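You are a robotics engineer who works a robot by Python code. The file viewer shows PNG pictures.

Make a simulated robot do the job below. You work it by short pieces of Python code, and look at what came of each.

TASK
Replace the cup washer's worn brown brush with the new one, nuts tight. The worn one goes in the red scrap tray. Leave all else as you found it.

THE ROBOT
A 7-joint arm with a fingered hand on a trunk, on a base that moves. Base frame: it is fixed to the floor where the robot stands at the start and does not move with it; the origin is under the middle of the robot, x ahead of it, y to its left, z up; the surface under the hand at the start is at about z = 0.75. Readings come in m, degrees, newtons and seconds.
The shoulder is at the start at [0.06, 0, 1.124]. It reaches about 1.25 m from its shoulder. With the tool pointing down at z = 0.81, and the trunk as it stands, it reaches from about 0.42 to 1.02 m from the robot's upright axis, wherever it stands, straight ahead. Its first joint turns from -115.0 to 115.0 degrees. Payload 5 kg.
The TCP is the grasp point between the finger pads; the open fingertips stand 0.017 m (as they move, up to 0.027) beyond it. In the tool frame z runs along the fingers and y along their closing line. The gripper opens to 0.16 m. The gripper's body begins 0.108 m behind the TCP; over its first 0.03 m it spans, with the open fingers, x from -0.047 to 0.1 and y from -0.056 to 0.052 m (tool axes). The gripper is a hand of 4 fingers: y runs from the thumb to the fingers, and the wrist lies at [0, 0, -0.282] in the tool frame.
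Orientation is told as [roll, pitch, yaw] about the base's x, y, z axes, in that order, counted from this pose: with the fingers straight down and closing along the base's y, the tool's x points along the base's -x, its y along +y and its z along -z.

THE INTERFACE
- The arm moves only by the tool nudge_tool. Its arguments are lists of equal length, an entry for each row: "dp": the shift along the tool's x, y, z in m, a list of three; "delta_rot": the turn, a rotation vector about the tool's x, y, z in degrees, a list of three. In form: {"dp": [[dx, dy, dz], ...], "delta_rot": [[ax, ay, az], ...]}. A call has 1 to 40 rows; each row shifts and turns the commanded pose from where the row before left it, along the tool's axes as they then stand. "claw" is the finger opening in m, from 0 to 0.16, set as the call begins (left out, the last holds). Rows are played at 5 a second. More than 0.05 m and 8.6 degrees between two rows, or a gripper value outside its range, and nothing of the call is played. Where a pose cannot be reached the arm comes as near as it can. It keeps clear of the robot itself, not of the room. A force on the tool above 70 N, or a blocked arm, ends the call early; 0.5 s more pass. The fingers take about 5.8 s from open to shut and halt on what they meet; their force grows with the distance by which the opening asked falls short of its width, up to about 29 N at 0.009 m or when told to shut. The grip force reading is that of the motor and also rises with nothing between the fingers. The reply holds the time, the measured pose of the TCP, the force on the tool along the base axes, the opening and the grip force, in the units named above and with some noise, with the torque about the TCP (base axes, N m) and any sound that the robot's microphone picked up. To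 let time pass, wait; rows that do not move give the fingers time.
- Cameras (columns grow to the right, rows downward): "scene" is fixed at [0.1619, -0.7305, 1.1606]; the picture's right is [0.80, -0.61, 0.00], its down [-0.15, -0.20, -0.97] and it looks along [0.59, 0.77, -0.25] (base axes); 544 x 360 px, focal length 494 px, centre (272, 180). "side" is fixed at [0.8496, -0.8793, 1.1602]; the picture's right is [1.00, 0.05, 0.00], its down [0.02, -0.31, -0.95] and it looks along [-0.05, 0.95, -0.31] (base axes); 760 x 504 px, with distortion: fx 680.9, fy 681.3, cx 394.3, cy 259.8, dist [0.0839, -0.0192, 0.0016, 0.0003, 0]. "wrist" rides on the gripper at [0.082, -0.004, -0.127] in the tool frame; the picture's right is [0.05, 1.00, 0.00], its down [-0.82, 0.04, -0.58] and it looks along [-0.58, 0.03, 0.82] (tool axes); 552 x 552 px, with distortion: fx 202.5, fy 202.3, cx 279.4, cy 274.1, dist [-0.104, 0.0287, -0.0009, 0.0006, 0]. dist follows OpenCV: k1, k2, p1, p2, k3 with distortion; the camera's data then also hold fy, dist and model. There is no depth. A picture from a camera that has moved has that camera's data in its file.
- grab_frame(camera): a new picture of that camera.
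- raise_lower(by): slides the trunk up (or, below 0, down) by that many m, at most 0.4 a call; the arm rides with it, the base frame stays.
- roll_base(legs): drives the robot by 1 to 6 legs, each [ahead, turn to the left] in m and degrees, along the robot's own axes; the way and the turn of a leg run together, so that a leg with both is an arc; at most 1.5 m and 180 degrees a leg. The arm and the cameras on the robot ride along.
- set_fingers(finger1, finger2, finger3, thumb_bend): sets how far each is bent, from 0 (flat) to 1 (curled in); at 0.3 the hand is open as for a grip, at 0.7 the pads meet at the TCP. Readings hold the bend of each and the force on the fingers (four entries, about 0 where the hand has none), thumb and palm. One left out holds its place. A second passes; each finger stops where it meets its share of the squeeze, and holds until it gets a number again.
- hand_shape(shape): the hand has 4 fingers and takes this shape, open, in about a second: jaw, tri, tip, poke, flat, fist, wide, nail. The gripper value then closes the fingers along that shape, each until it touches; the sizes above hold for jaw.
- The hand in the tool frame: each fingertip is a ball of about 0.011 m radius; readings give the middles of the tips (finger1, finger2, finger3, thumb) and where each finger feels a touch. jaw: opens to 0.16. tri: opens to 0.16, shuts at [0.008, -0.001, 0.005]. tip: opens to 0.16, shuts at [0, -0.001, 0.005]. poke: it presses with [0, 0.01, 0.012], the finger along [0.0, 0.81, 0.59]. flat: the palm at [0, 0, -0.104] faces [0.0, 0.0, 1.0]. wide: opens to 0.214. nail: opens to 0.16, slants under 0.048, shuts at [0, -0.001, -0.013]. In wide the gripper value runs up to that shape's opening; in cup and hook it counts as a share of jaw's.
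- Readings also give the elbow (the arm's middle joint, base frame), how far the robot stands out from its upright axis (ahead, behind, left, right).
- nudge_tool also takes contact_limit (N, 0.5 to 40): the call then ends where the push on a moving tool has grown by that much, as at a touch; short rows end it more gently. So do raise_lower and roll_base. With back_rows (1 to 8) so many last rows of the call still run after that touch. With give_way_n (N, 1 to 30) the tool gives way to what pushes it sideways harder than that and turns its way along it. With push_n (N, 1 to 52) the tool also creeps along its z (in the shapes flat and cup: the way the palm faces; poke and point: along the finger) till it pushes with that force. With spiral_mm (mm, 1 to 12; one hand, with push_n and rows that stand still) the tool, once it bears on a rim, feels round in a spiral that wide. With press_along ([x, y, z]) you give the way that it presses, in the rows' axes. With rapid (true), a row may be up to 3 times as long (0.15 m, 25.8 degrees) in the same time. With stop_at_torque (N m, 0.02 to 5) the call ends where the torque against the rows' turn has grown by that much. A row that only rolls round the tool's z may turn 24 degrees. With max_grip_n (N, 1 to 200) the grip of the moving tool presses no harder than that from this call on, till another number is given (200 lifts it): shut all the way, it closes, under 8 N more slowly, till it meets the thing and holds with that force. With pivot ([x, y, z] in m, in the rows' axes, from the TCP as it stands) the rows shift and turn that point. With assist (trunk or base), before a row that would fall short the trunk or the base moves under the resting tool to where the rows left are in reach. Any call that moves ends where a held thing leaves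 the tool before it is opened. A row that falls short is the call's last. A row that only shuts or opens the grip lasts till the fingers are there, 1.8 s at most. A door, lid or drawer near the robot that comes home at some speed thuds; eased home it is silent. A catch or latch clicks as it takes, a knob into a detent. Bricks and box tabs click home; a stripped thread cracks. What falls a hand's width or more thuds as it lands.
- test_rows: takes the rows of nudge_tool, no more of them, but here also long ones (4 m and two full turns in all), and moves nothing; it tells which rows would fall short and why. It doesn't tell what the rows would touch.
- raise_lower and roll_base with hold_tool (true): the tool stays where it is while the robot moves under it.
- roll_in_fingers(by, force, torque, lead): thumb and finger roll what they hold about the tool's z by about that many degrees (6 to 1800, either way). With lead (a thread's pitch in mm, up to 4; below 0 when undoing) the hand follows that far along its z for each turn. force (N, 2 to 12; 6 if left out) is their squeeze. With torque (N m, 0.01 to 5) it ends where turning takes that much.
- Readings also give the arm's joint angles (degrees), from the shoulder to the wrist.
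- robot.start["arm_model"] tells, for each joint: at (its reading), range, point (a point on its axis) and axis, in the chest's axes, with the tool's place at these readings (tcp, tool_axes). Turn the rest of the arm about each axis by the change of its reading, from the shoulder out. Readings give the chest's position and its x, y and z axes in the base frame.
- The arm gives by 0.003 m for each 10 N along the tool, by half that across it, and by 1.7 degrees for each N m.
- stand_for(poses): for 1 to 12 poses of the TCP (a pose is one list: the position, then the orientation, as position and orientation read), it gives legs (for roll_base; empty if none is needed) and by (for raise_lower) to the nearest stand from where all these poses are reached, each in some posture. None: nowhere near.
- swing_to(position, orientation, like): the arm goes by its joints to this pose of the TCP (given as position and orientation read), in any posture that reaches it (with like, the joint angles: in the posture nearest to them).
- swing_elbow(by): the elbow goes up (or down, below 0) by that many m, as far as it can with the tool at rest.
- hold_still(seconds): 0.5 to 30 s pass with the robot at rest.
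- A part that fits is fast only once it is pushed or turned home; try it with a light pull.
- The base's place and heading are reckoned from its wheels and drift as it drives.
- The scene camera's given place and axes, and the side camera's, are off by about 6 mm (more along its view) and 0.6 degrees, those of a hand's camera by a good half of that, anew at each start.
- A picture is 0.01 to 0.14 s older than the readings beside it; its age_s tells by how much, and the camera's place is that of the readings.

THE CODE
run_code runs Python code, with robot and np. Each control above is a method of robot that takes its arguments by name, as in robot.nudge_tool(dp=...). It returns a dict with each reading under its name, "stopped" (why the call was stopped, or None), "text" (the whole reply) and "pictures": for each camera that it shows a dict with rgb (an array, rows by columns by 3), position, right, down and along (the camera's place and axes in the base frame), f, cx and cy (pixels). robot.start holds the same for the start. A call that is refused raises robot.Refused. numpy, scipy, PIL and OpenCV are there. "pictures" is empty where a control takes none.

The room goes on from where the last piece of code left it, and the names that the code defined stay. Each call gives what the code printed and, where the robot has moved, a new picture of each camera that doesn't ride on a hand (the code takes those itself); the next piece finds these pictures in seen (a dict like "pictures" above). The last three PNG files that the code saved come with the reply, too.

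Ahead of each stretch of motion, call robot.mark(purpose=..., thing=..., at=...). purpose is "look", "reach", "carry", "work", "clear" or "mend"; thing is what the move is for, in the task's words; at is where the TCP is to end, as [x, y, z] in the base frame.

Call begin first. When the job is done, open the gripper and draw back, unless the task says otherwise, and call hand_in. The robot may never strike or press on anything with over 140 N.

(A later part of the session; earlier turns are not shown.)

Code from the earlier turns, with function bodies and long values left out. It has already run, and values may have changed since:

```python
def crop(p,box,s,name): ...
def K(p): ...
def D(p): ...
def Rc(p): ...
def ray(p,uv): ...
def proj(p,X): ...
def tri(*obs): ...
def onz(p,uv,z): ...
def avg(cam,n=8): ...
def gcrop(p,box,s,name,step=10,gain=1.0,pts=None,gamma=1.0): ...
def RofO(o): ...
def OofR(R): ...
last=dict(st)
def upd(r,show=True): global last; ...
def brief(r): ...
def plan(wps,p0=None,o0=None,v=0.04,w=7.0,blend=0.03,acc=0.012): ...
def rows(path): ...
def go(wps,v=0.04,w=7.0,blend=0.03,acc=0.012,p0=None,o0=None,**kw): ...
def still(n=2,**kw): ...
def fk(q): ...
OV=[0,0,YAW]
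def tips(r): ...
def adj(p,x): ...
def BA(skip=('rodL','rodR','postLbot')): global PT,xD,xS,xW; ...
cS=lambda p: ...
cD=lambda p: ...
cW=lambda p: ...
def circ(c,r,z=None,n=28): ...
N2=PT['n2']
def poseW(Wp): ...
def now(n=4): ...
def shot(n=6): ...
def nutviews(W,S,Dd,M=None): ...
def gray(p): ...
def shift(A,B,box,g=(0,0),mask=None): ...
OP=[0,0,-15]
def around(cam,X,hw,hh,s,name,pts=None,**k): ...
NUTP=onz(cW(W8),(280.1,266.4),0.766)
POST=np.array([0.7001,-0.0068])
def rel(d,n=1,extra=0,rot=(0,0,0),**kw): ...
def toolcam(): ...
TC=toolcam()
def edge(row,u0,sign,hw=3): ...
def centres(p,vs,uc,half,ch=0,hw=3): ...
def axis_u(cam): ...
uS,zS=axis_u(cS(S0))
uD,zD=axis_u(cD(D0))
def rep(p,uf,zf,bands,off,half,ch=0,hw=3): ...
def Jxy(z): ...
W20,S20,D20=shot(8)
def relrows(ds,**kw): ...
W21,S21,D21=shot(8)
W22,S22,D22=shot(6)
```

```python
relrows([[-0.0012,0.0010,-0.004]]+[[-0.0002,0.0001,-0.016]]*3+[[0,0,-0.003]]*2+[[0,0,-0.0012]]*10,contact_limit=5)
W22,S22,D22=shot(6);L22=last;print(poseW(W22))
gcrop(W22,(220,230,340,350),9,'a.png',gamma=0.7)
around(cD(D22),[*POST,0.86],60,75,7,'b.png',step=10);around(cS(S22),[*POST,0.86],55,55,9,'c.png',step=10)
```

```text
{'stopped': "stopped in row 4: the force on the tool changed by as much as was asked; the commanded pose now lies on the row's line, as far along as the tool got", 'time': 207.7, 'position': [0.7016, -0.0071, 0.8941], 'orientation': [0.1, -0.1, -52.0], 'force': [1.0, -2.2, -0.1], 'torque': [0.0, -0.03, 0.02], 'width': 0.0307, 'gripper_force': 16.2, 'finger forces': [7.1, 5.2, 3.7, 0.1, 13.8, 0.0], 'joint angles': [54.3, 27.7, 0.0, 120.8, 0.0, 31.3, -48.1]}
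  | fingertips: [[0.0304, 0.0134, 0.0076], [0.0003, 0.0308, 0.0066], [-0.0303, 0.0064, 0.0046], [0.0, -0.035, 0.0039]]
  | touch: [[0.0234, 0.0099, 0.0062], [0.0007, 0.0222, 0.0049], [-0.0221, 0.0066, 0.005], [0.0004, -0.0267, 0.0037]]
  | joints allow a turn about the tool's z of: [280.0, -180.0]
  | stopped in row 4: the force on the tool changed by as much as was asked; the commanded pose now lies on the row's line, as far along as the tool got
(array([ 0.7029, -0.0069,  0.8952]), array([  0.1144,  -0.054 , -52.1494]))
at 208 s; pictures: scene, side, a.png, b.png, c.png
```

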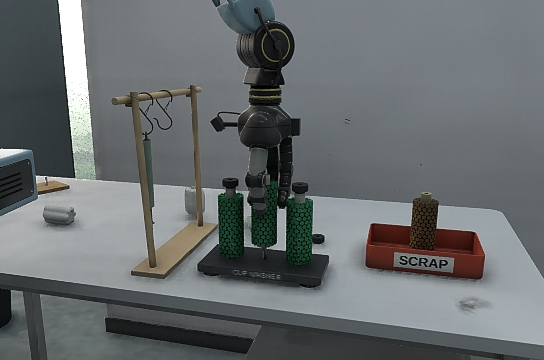

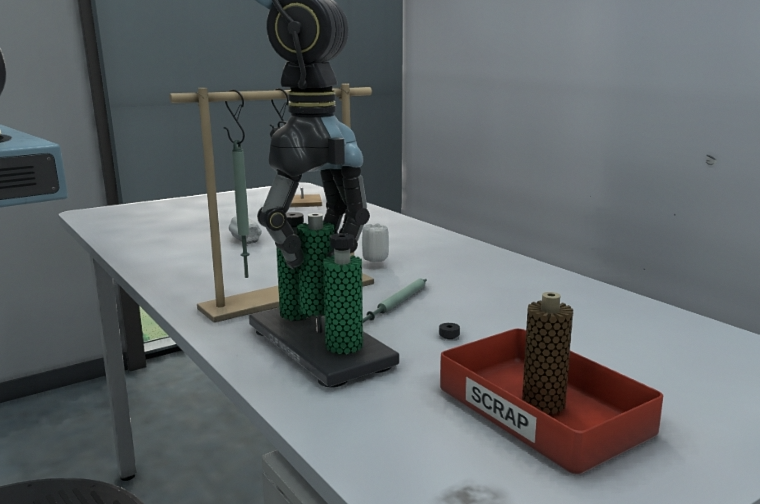

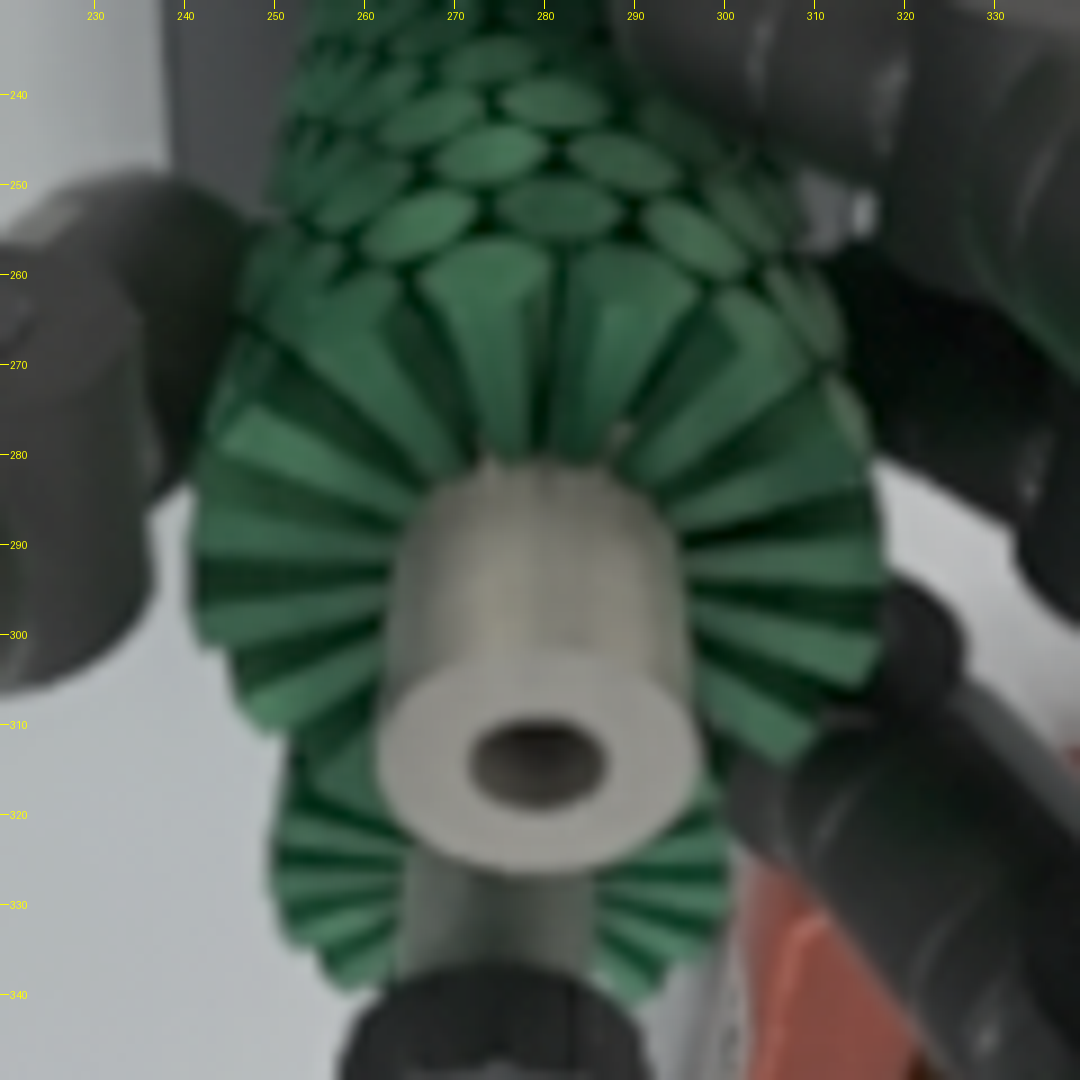

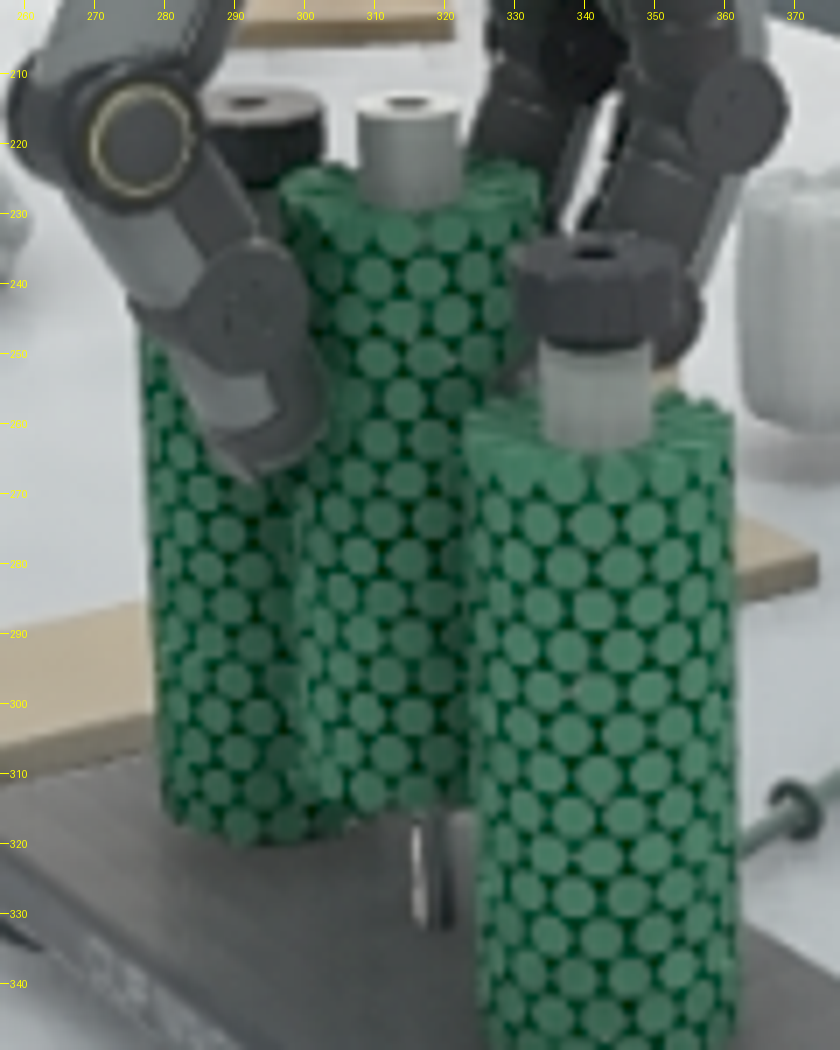

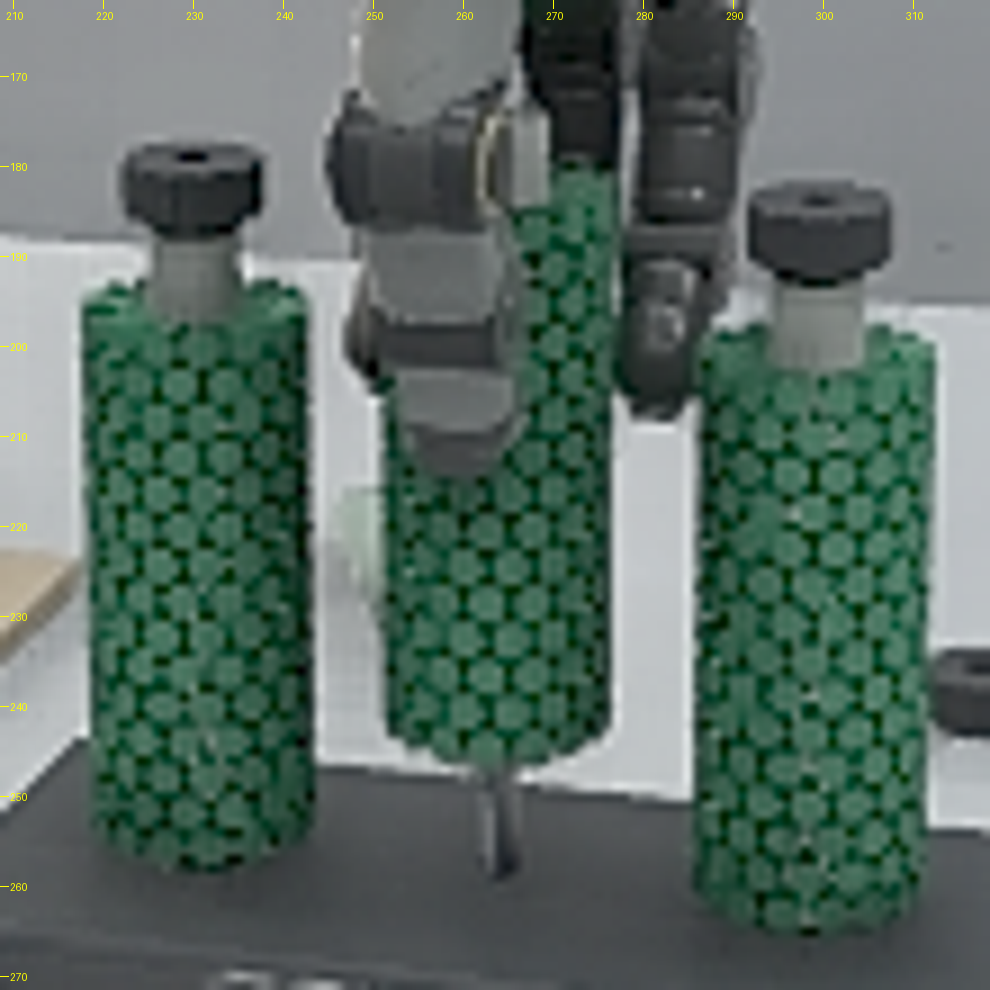

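```python
relrows([[0.0004,-0.0007,-0.004]]+[[0,0,-0.005]]*3+[[0,0,-0.002]]*2+[[0,0,-0.001]]*9,contact_limit=6)
W22,S22,D22=shot(6);L22=last;print(poseW(W22))
gcrop(W22,(220,230,340,350),9,'a.png',gamma=0.7)
around(cD(D22),[*POST,0.86],60,75,7,'b.png',step=10);around(cS(S22),[*POST,0.86],55,55,9,'c.png',step=10)
```

```text
{'stopped': "stopped in row 14: the force on the tool changed by as much as was asked; the commanded pose now lies on the row's line, as far along as the tool got", 'time': 211.1, 'position': [0.7025, -0.0062, 0.865], 'orientation': [0.1, -0.1, -52.0], 'force': [-0.2, 0.1, 0.4], 'torque': [0.04, 0.02, 0.0], 'width': 0.031, 'gripper_force': 14.7, 'finger forces': [8.1, 5.7, 3.3, 0.0, 13.9, 0.0], 'joint angles': [54.4, 30.7, 0.0, 121.0, 0.0, 28.2, -48.1]}
  | fingertips: [[0.0304, 0.0134, 0.0076], [0.0008, 0.0318, 0.0055], [-0.0303, 0.0064, 0.0046], [0.0, -0.035, 0.0039]]
  | touch: [[0.023, 0.0099, 0.0067], [0.0001, 0.0216, 0.0047], [-0.0219, 0.0061, 0.0054], [0.0007, -0.0262, 0.0036]]
  | joints allow a turn about the tool's z of: [280.0, -180.0]
  | stopped in row 14: the force on the tool changed by as much as was asked; the commanded pose now lies on the row's line, as far along as the tool got
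(array([ 0.7026, -0.0066,  0.8664]), array([  0.1708,  -0.0365, -52.1311]))
at 211 s; pictures: scene, side, a.png, b.png, c.png
```

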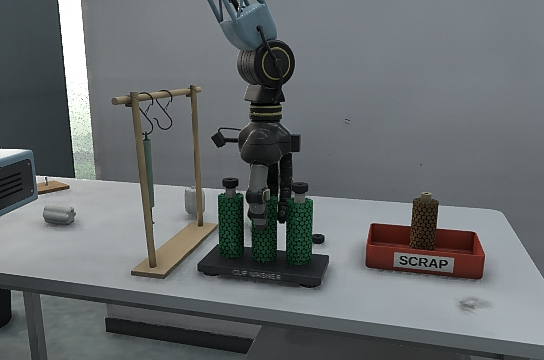

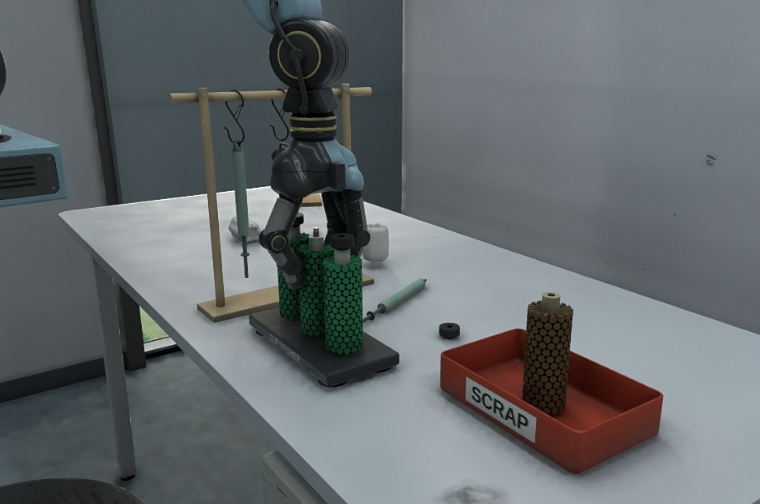

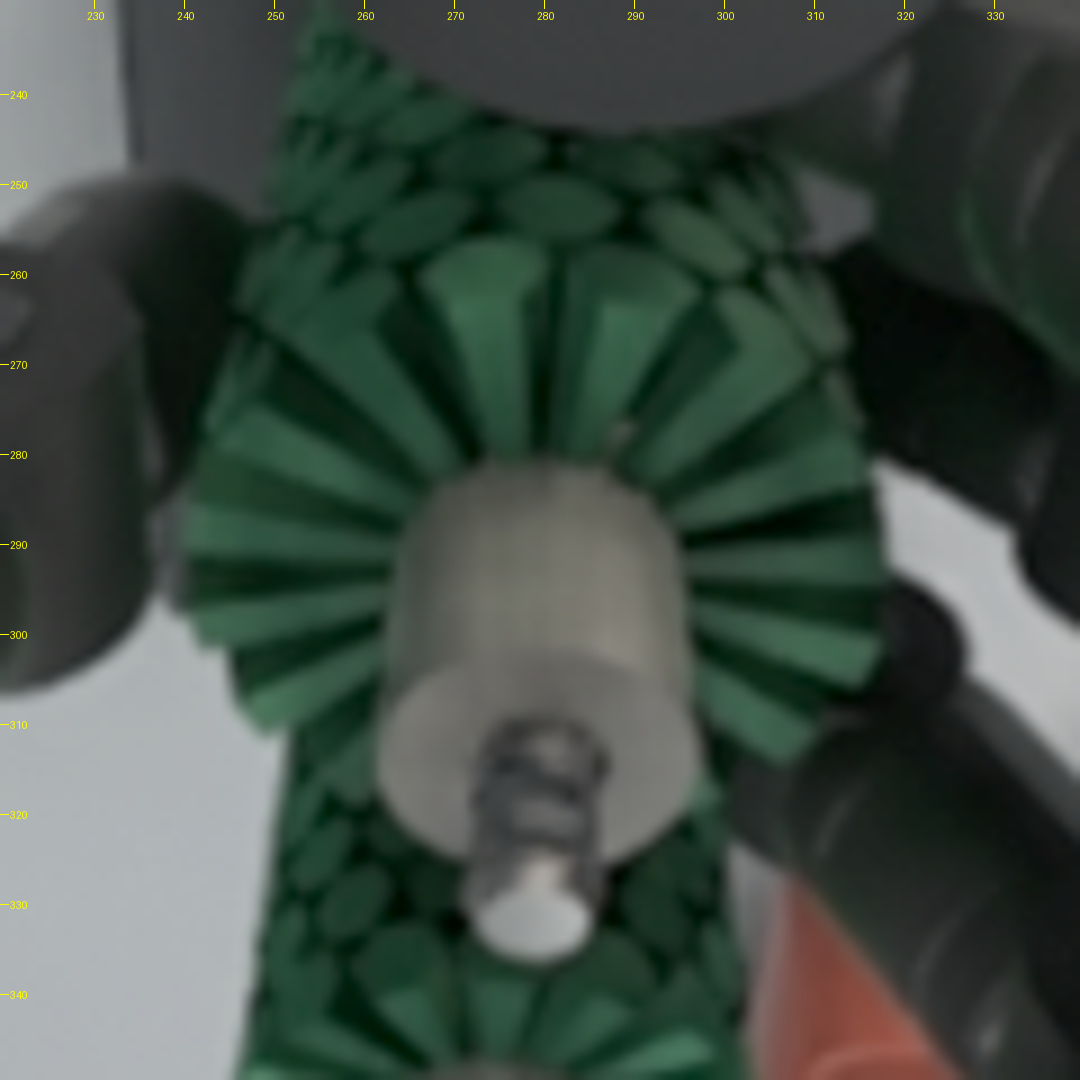

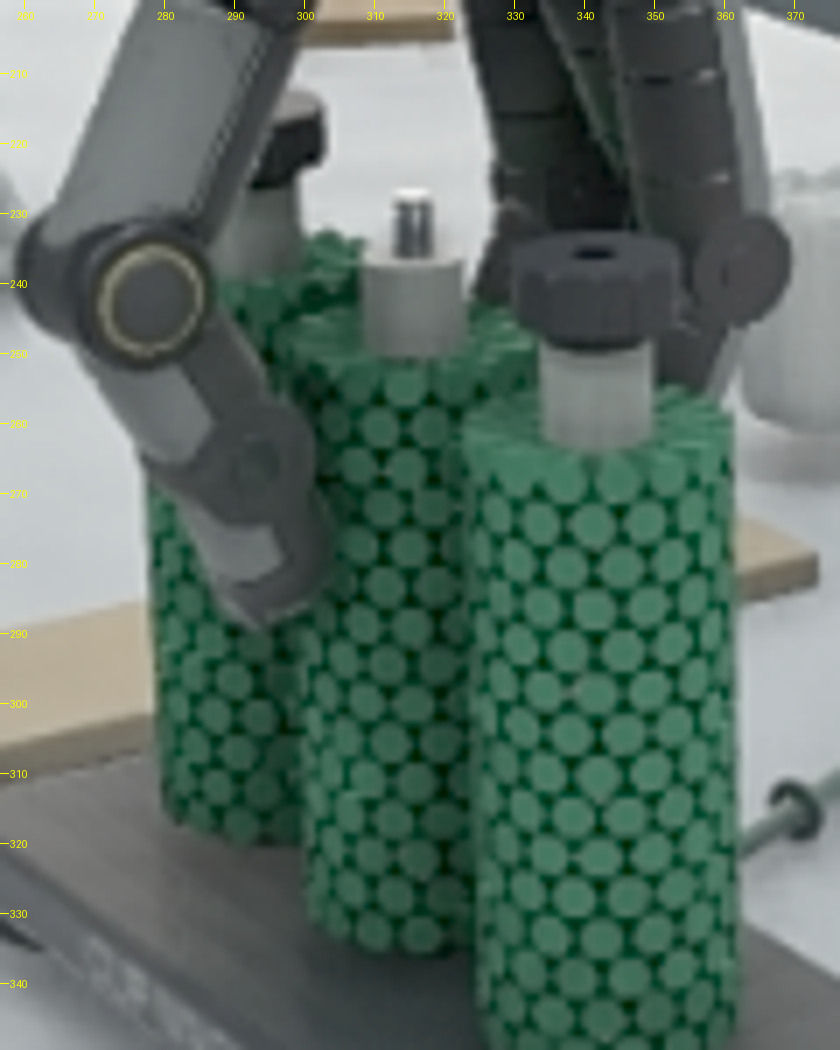

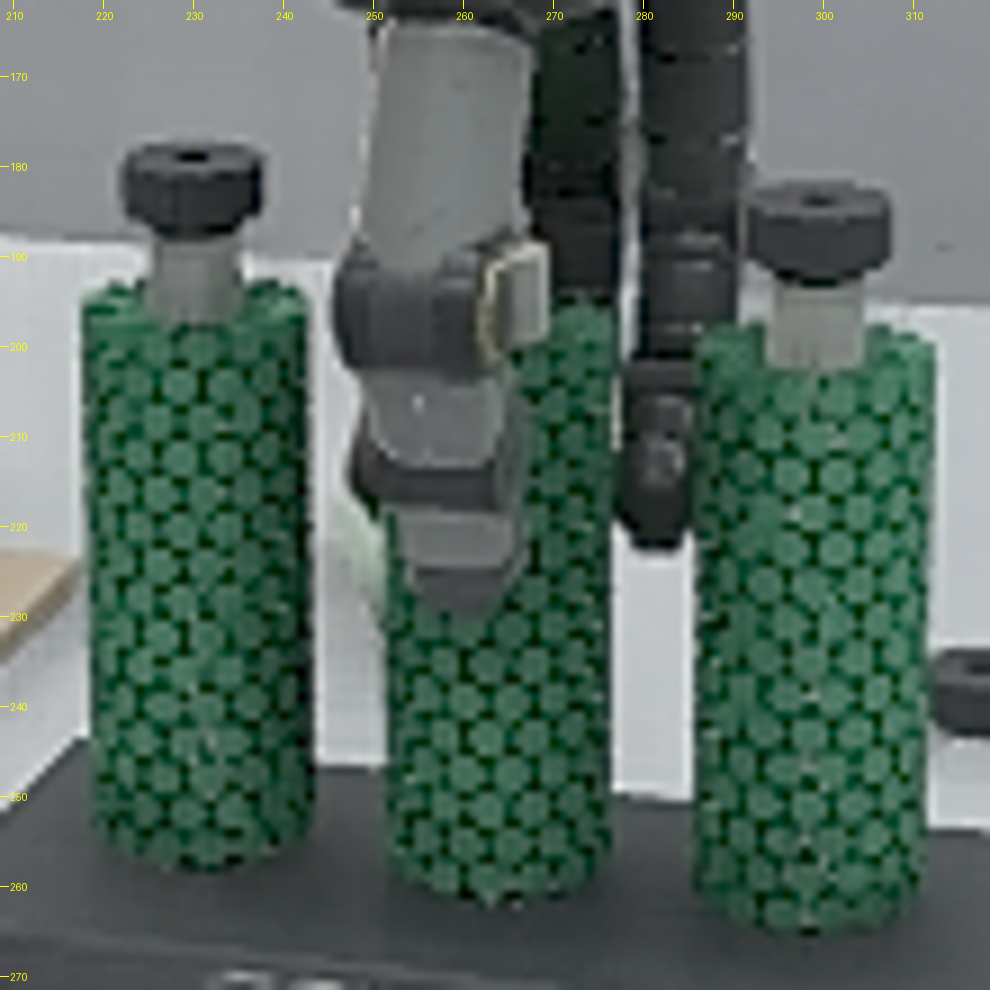

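```python
robot.mark(purpose='clear',thing="new brush",at=[*POST,0.97])
still(2,claw=0.08)
robot.mark(purpose='reach',thing="nut",at=[*NUTP[:2],0.769])
p=np.array([0.7026,-0.0068,0.8658]);o=[0.1,-0.05,-52.1]
go([([p[0],p[1],0.98],OV),([0.86,0.033,0.975],[0,0,-25]),([*NUTP[:2],0.87],OP)],p0=p,o0=o,blend=0.018,acc=0.01)
brief(robot.hand_shape(shape='tip'))
CMD=(np.array([*NUTP[:2],0.87]),OP)
go([([*NUTP[:2],0.778],OP)],p0=CMD[0],o0=CMD[1],v=0.006,acc=0.003,claw=0.046)
CMD=(np.array([*NUTP[:2],0.778]),OP)
W23,S23,D23=shot(6);L23=last;print(poseW(W23))
gcrop(W23,(205,200,355,340),7,'a.png',gamma=0.6,pts=proj(cW(W23),np.vstack([circ(NUTP,.015),tips(last)])))
around(cD(D23),[*N2[:2],0.92],25,22,22,'b.png');around(cS(S23),[*N2[:2],0.92],20,16,26,'c.png')
```

```text
{'stopped': None, 'time': 213.3, 'position': [0.7025, -0.0062, 0.8648], 'orientation': [0.1, -0.1, -52.0], 'force': [-0.8, 0.0, -0.1], 'torque': [0.0, 0.0, 0.01], 'width': 0.0838, 'gripper_force': 0.1, 'finger forces': [0.1, 0.0, 0.0, 0.0, 0.0, 0.0], 'joint angles': [54.3, 30.7, 0.0, 121.0, 0.0, 28.2, -48.1]}
  | mean force: [-0.02, -0.06, 0.47]
  | fingertips: [[0.0302, 0.0495, 0.006], [0.0003, 0.0524, 0.0065], [-0.0302, 0.0505, 0.0055], [0.0001, -0.0554, 0.0038]]
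  | joints allow a turn about the tool's z of: [280.0, -180.0]
{'stopped': None, 'time': 216.4, 'position': [0.8852, 0.0363, 0.8701], 'orientation': [-0.2, 0.2, -15.2], 'force': [-0.9, -1.3, -1.0], 'torque': [-0.01, 0.02, 0.03], 'width': 0.0812, 'gripper_force': 0.1, 'finger forces': [0.0, 0.0, 0.1, 0.1, 0.0, 0.0], 'joint angles': [53.6, 44.1, 7.6, 92.3, -7.7, 44.4, -73.2]}
  | fingertips: [[0.0302, 0.0495, 0.006], [0.0, 0.051, 0.0062], [-0.0302, 0.0505, 0.0055], [0.0002, -0.0527, 0.0043]]
  | joints allow a turn about the tool's z of: [290.0, -130.0]
{'stopped': None, 'time': 217.3, 'position': [0.8853, 0.0363, 0.8702], 'orientation': [-0.1, 0.2, -15.2], 'force': [-0.3, -0.3, -0.5], 'torque': [-0.03, 0.01, 0.02], 'width': 0.1601, 'gripper_force': 0.1, 'finger forces': [0.1, 0.0, 0.0, 0.1, 0.1, 0.0], 'joint angles': [53.6, 44.1, 7.6, 92.3, -7.7, 44.4, -73.2]}
  | fingertips: [[0.0295, 0.1181, -0.0104], [-0.0006, 0.0901, 0.0073], [-0.03, 0.1178, -0.0097], [0.0005, -0.0914, 0.0049]]
{'stopped': None, 'time': 221.1, 'position': [0.8855, 0.0381, 0.7768], 'orientation': [-0.2, 0.2, -15.2], 'force': [-0.3, 0.3, -0.2], 'torque': [0.02, 0.05, -0.01], 'width': 0.0456, 'gripper_force': 0.0, 'finger forces': [0.1, 0.0, 0.0, 0.1, 0.0, 0.0], 'joint angles': [52.8, 51.6, 6.6, 91.8, -8.7, 37.4, -72.4]}
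  | fingertips: [[0.0304, 0.124, -0.0142], [0.0005, 0.0343, 0.0072], [-0.0295, 0.1248, -0.0155], [-0.0005, -0.0358, 0.0034]]
  | joints allow a turn about the tool's z of: [290.0, -130.0]
(array([0.8869, 0.0377, 0.7775]), array([ -0.1094,   0.3909, -15.291 ]))
at 221 s; pictures: scene, side, a.png, b.png, c.png
```

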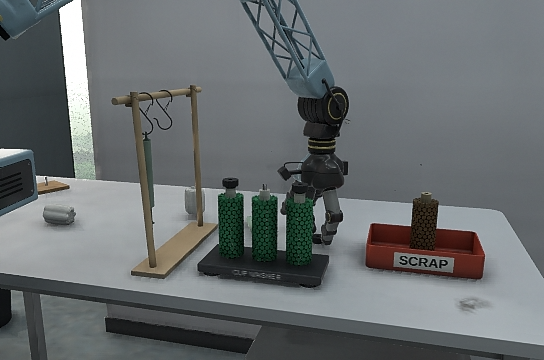

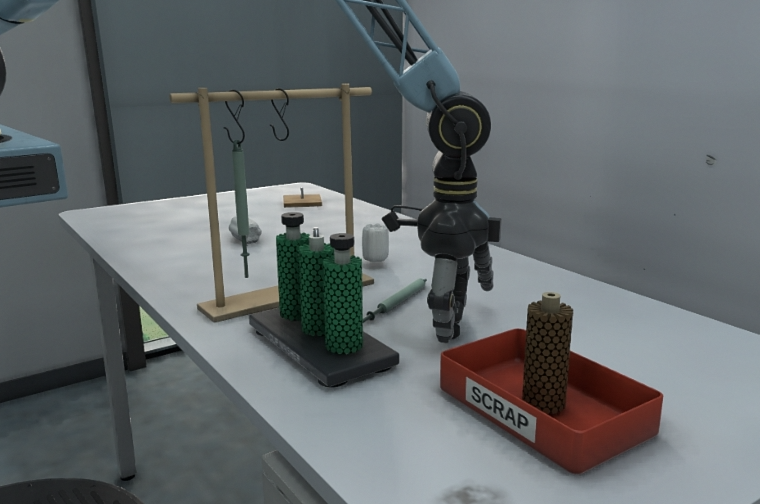

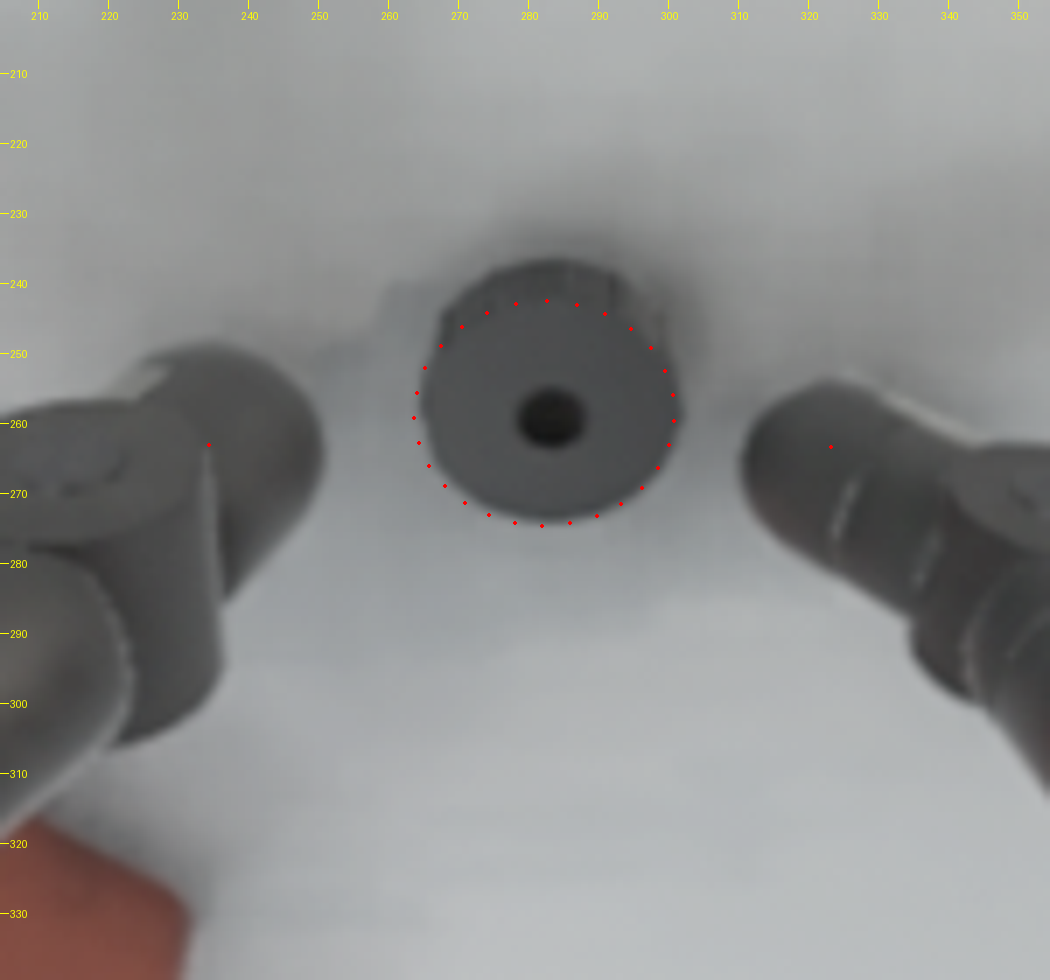

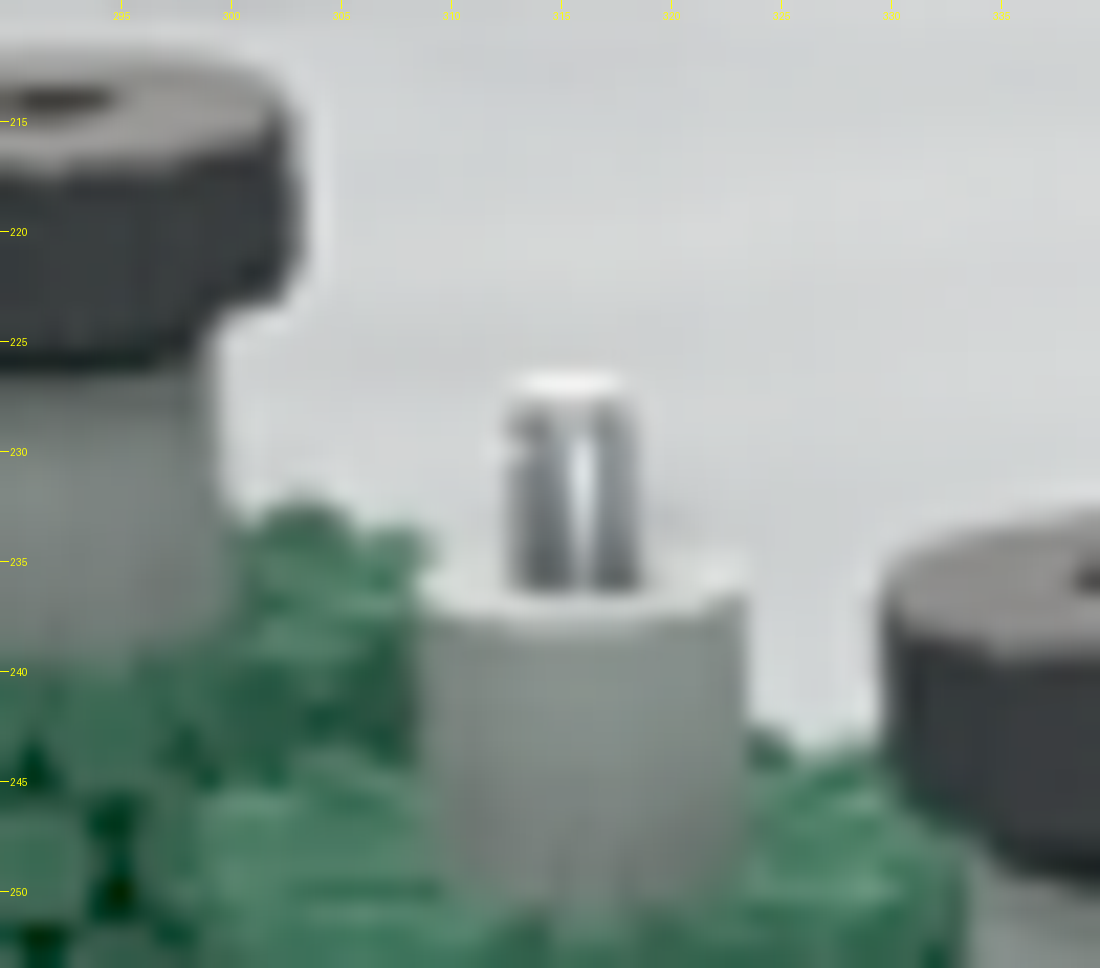

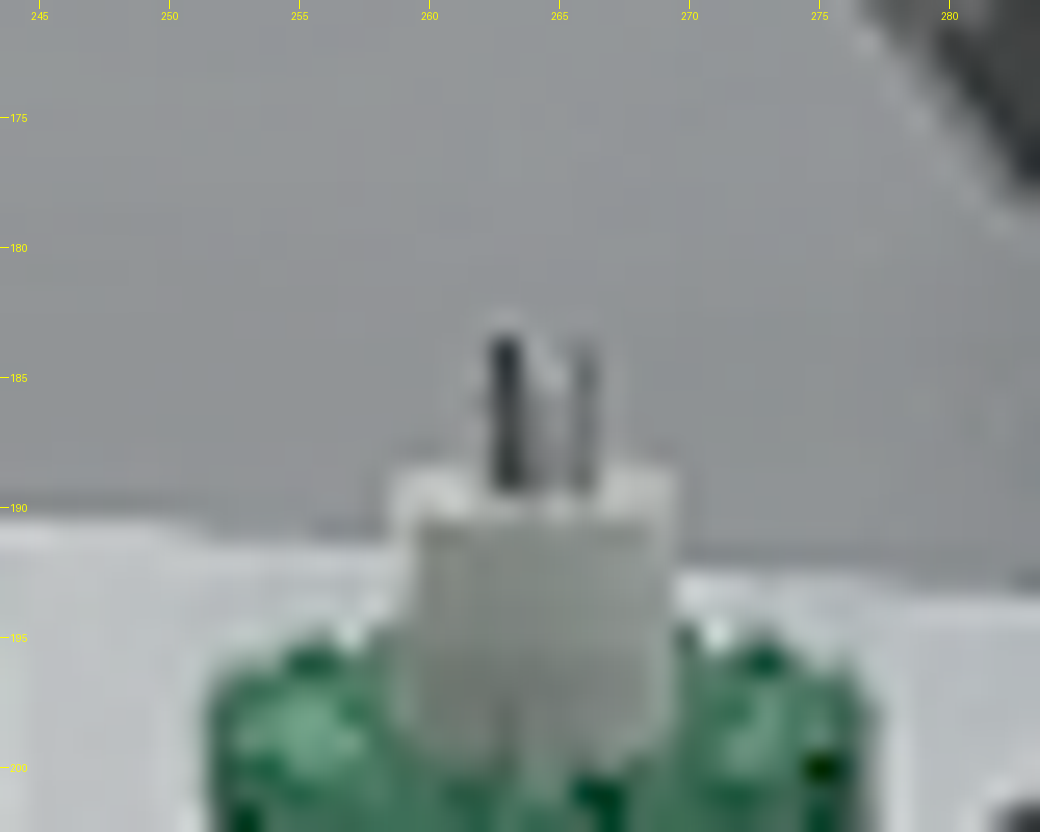

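```python
e8=onz(TC,(280.1,266.4),0.003);e=onz(TC,(283.1,259.2),0.0112);print(e8,e)
d=[[e[0],e[1]-0.0002,0.003]]+[[0,0,0.001]]*9
brief(robot.nudge_tool(dp=d,delta_rot=[[0,0,0]]*len(d),contact_limit=2.5,claw=0.040))
W24=avg('wrist');print(poseW(W24))
gcrop(W24,(205,200,355,340),7,'a.png',gamma=0.6,pts=proj(TC,circ([0,0,0.003],.015)))
```

```text
[ 0.0004 -0.0001  0.003 ] [0.0021 0.0022 0.0112]
{'stopped': "stopped in row 9: the force on the tool changed by as much as was asked; the commanded pose now lies on the row's line, as far along as the tool got", 'time': 223.5, 'position': [0.8845, 0.041, 0.7683], 'orientation': [-0.1, 0.2, -15.2], 'force': [0.4, 0.2, 1.0], 'torque': [0.05, 0.01, 0.01], 'width': 0.0405, 'gripper_force': 0.0, 'finger forces': [0.0, 0.9, 0.0, 0.0, 0.0, 0.0], 'joint angles': [52.6, 52.2, 6.5, 92.0, -8.8, 36.5, -72.1]}
  | fingertips: [[0.0304, 0.124, -0.0142], [0.0003, 0.0318, 0.0057], [-0.0295, 0.1248, -0.0155], [-0.0002, -0.0335, 0.0036]]
  | touch: [-, [-0.0042, 0.0298, 0.0194], -, -]
  | joints allow a turn about the tool's z of: [290.0, -140.0]
  | stopped in row 9: the force on the tool changed by as much as was asked; the commanded pose now lies on the row's line, as far along as the tool got
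(array([0.8855, 0.0406, 0.7694]), array([ -0.1603,   0.2606, -15.2345]))
at 224 s; pictures: scene, side, a.png
```

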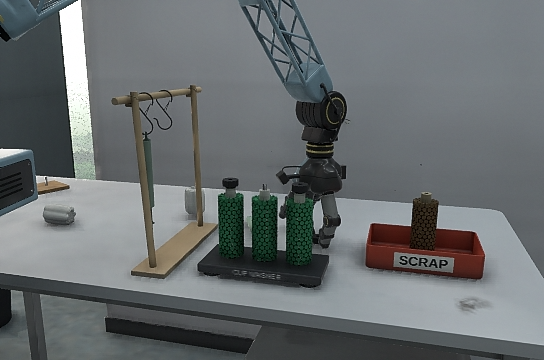

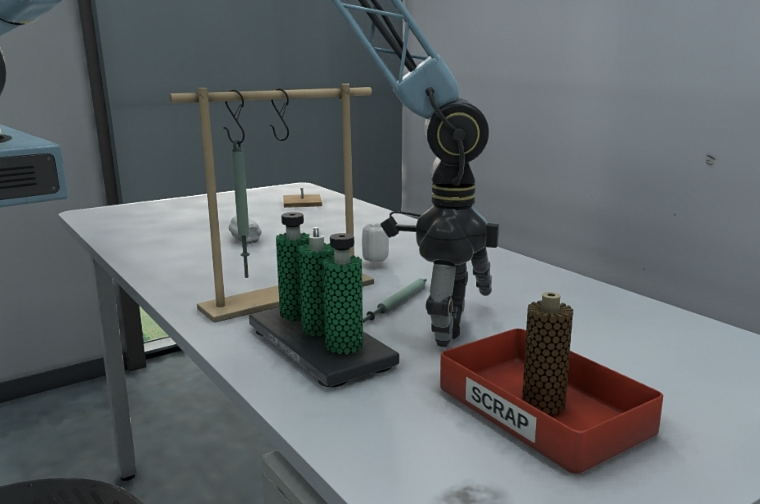

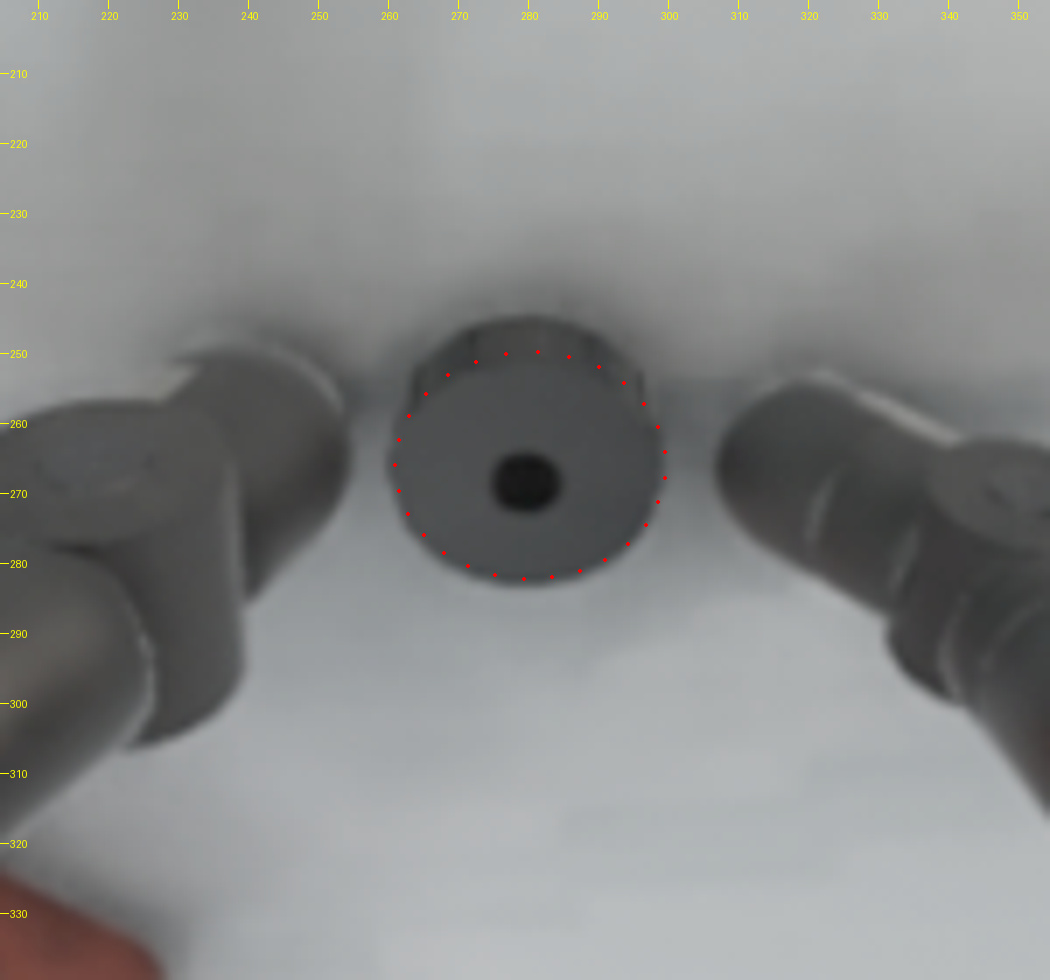

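```python
d=[[-0.0011,0,0]]+[[0,0,0]]*8
brief(robot.nudge_tool(dp=d,delta_rot=[[0,0,0]]*len(d),push_n=3,claw=0.0,max_grip_n=10))
W25=avg('wrist');print(poseW(W25))
gcrop(W25,(205,200,355,340),7,'a.png',gamma=0.6,pts=proj(TC,circ([0,0,0.003],.015)))
```

```text
{'stopped': None, 'time': 225.9, 'position': [0.8841, 0.0409, 0.7677], 'orientation': [-0.3, 0.2, -15.2], 'force': [-0.5, -0.2, 3.5], 'torque': [-0.08, 0.01, -0.02], 'width': 0.0257, 'gripper_force': 9.5, 'finger forces': [0.0, 9.2, 0.0, 0.0, 11.4, 0.0], 'joint angles': [52.4, 52.3, 6.4, 91.8, -8.8, 36.7, -72.0]}
  | mean force: [-0.22, -0.45, 2.37]
  | fingertips: [[0.0298, 0.0985, 0.003], [0.0004, 0.0226, 0.0065], [-0.0299, 0.1048, -0.0002], [0.0001, -0.0252, 0.0038]]
  | touch: [-, [-0.0003, 0.0139, 0.0059], -, [-0.0011, -0.018, 0.0071]]
  | joints allow a turn about the tool's z of: [290.0, -140.0]
(array([0.8854, 0.0404, 0.768 ]), array([ -0.2625,   0.2726, -15.4239]))
at 226 s; pictures: scene, side, a.png
```

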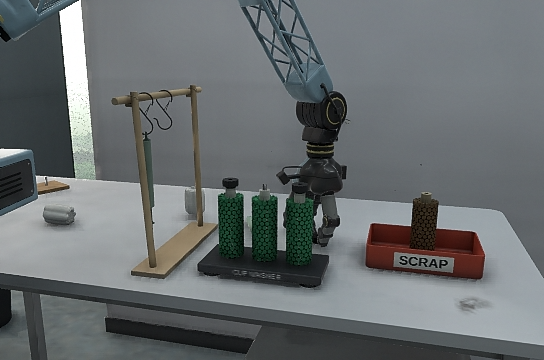

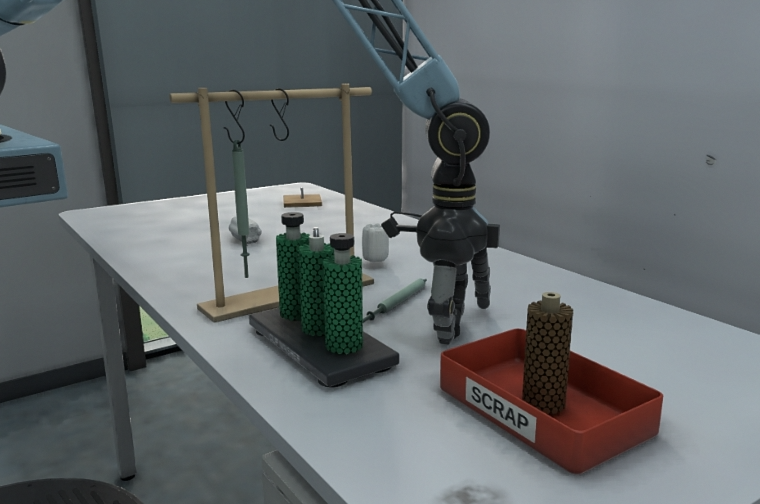

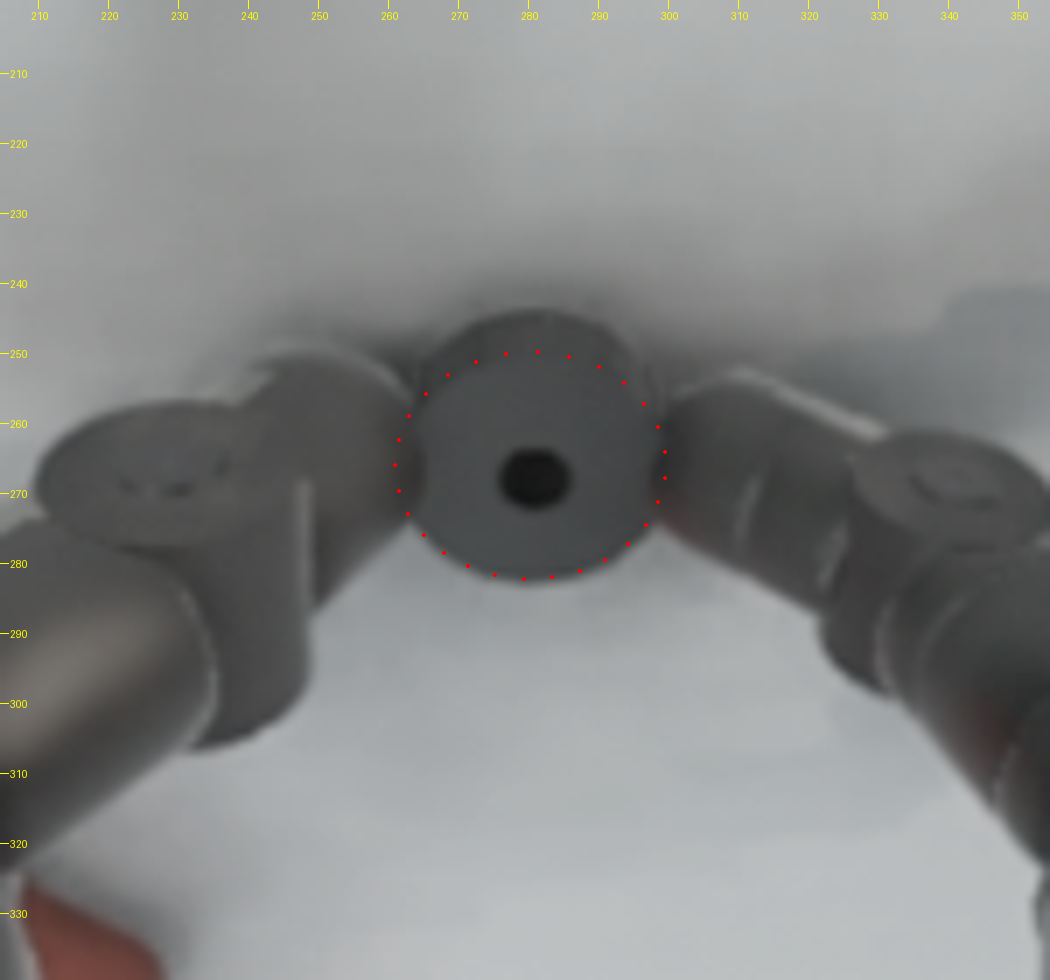

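```python
robot.mark(purpose='carry',thing="nut",at=[*POST,0.939])
p=np.array([0.8846,0.0406,0.7672]);o=[-0.15,0.2,-15.25];OS=[0,0,60]
wps=[([p[0],p[1],0.86],OP),([0.865,0.036,0.985],[0,0,12]),([*POST,0.985],OS),([*POST,0.957],OS)]
pa=plan(wps,p,o,v=0.03,w=7,blend=0.014,acc=0.004)
for q,R in pa: print(q,OofR(R).round(1))
t=robot.test_rows(**rows(pa));print(t['text'])
if t['text'].startswith('every row'):
    go(wps,p0=p,o0=o,v=0.03,w=7,blend=0.014,acc=0.004)
    W26,S26,D26=shot(8);L26=last;print(poseW(W26))
    nutviews(W26,S26,D26)
```

```text
[0.8846 0.0406 0.7672] [ -0.2   0.2 -15.2]
[0.8846 0.0406 0.7711] [ -0.1   0.2 -15.2]
[0.8846 0.0406 0.7789] [ -0.1   0.2 -15.2]
[0.8846 0.0406 0.7906] [ -0.1   0.1 -15.2]
[0.8846 0.0406 0.8063] [ -0.1   0.1 -15.1]
[0.8846 0.0406 0.8258] [ -0.1   0.1 -15.1]
[0.8843 0.0405 0.8492] [ -0.   0. -15.]
[0.8819 0.04   0.8764] [  0.    0.  -11.5]
[0.8775 0.0389 0.9053] [ 0.   0.  -5.2]
[0.873  0.0379 0.9342] [0. 0. 1.]
[0.8682 0.0367 0.9628] [0.  0.  7.3]
[0.8575 0.034  0.9823] [ 0.   0.  13.7]
[0.8358 0.0284 0.985 ] [ 0.   0.  20.5]
[0.8123 0.0223 0.985 ] [ 0.   0.  27.3]
[0.7888 0.0162 0.985 ] [ 0.   0.  34.2]
[0.7653 0.0101 0.985 ] [ 0.  0. 41.]
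[0.7434 0.0044 0.985 ] [ 0.   0.  47.4]
[ 0.7247 -0.0004  0.9849] [ 0.   0.  52.9]
[ 0.7103 -0.0041  0.9833] [ 0.   0.  57.4]
[ 0.703  -0.0061  0.9768] [ 0.  0. 60.]
[ 0.7008 -0.0066  0.9679] [ 0.  0. 60.]
[ 0.7003 -0.0068  0.9607] [ 0.  0. 60.]
[ 0.7001 -0.0068  0.957 ] [ 0.  0. 60.]
every row is in reach
fingertips at the last pose, as now bent (base frame): [[0.599, 0.017, 0.953], [0.681, 0.004, 0.95], [0.624, 0.072, 0.956], [0.721, -0.019, 0.952]]
{'stopped': None, 'time': 230.8, 'position': [0.6983, -0.0077, 0.9557], 'orientation': [-0.1, 0.1, 59.7], 'force': [0.2, 0.5, 0.7], 'torque': [0.02, 0.02, -0.01], 'width': 0.0251, 'gripper_force': 9.9, 'finger forces': [0.0, 8.6, 0.1, 0.0, 8.6, 0.0], 'joint angles': [77.3, 24.0, 27.2, 119.8, -17.0, 39.8, -144.6]}
  | fingertips: [[0.0308, 0.0942, 0.0035], [0.0004, 0.0226, 0.0065], [-0.0306, 0.0977, 0.0042], [0.0001, -0.0252, 0.0038]]
  | touch: [-, [0.0004, 0.0144, 0.0059], -, [0.0009, -0.0153, 0.004]]
  | joints allow a turn about the tool's z of: [360.0, -50.0]
(array([ 0.6978, -0.0068,  0.9569]), array([-0.163 ,  0.0145, 59.7317]))
at 231 s; pictures: scene, side, a.png, b.png, c.png
```

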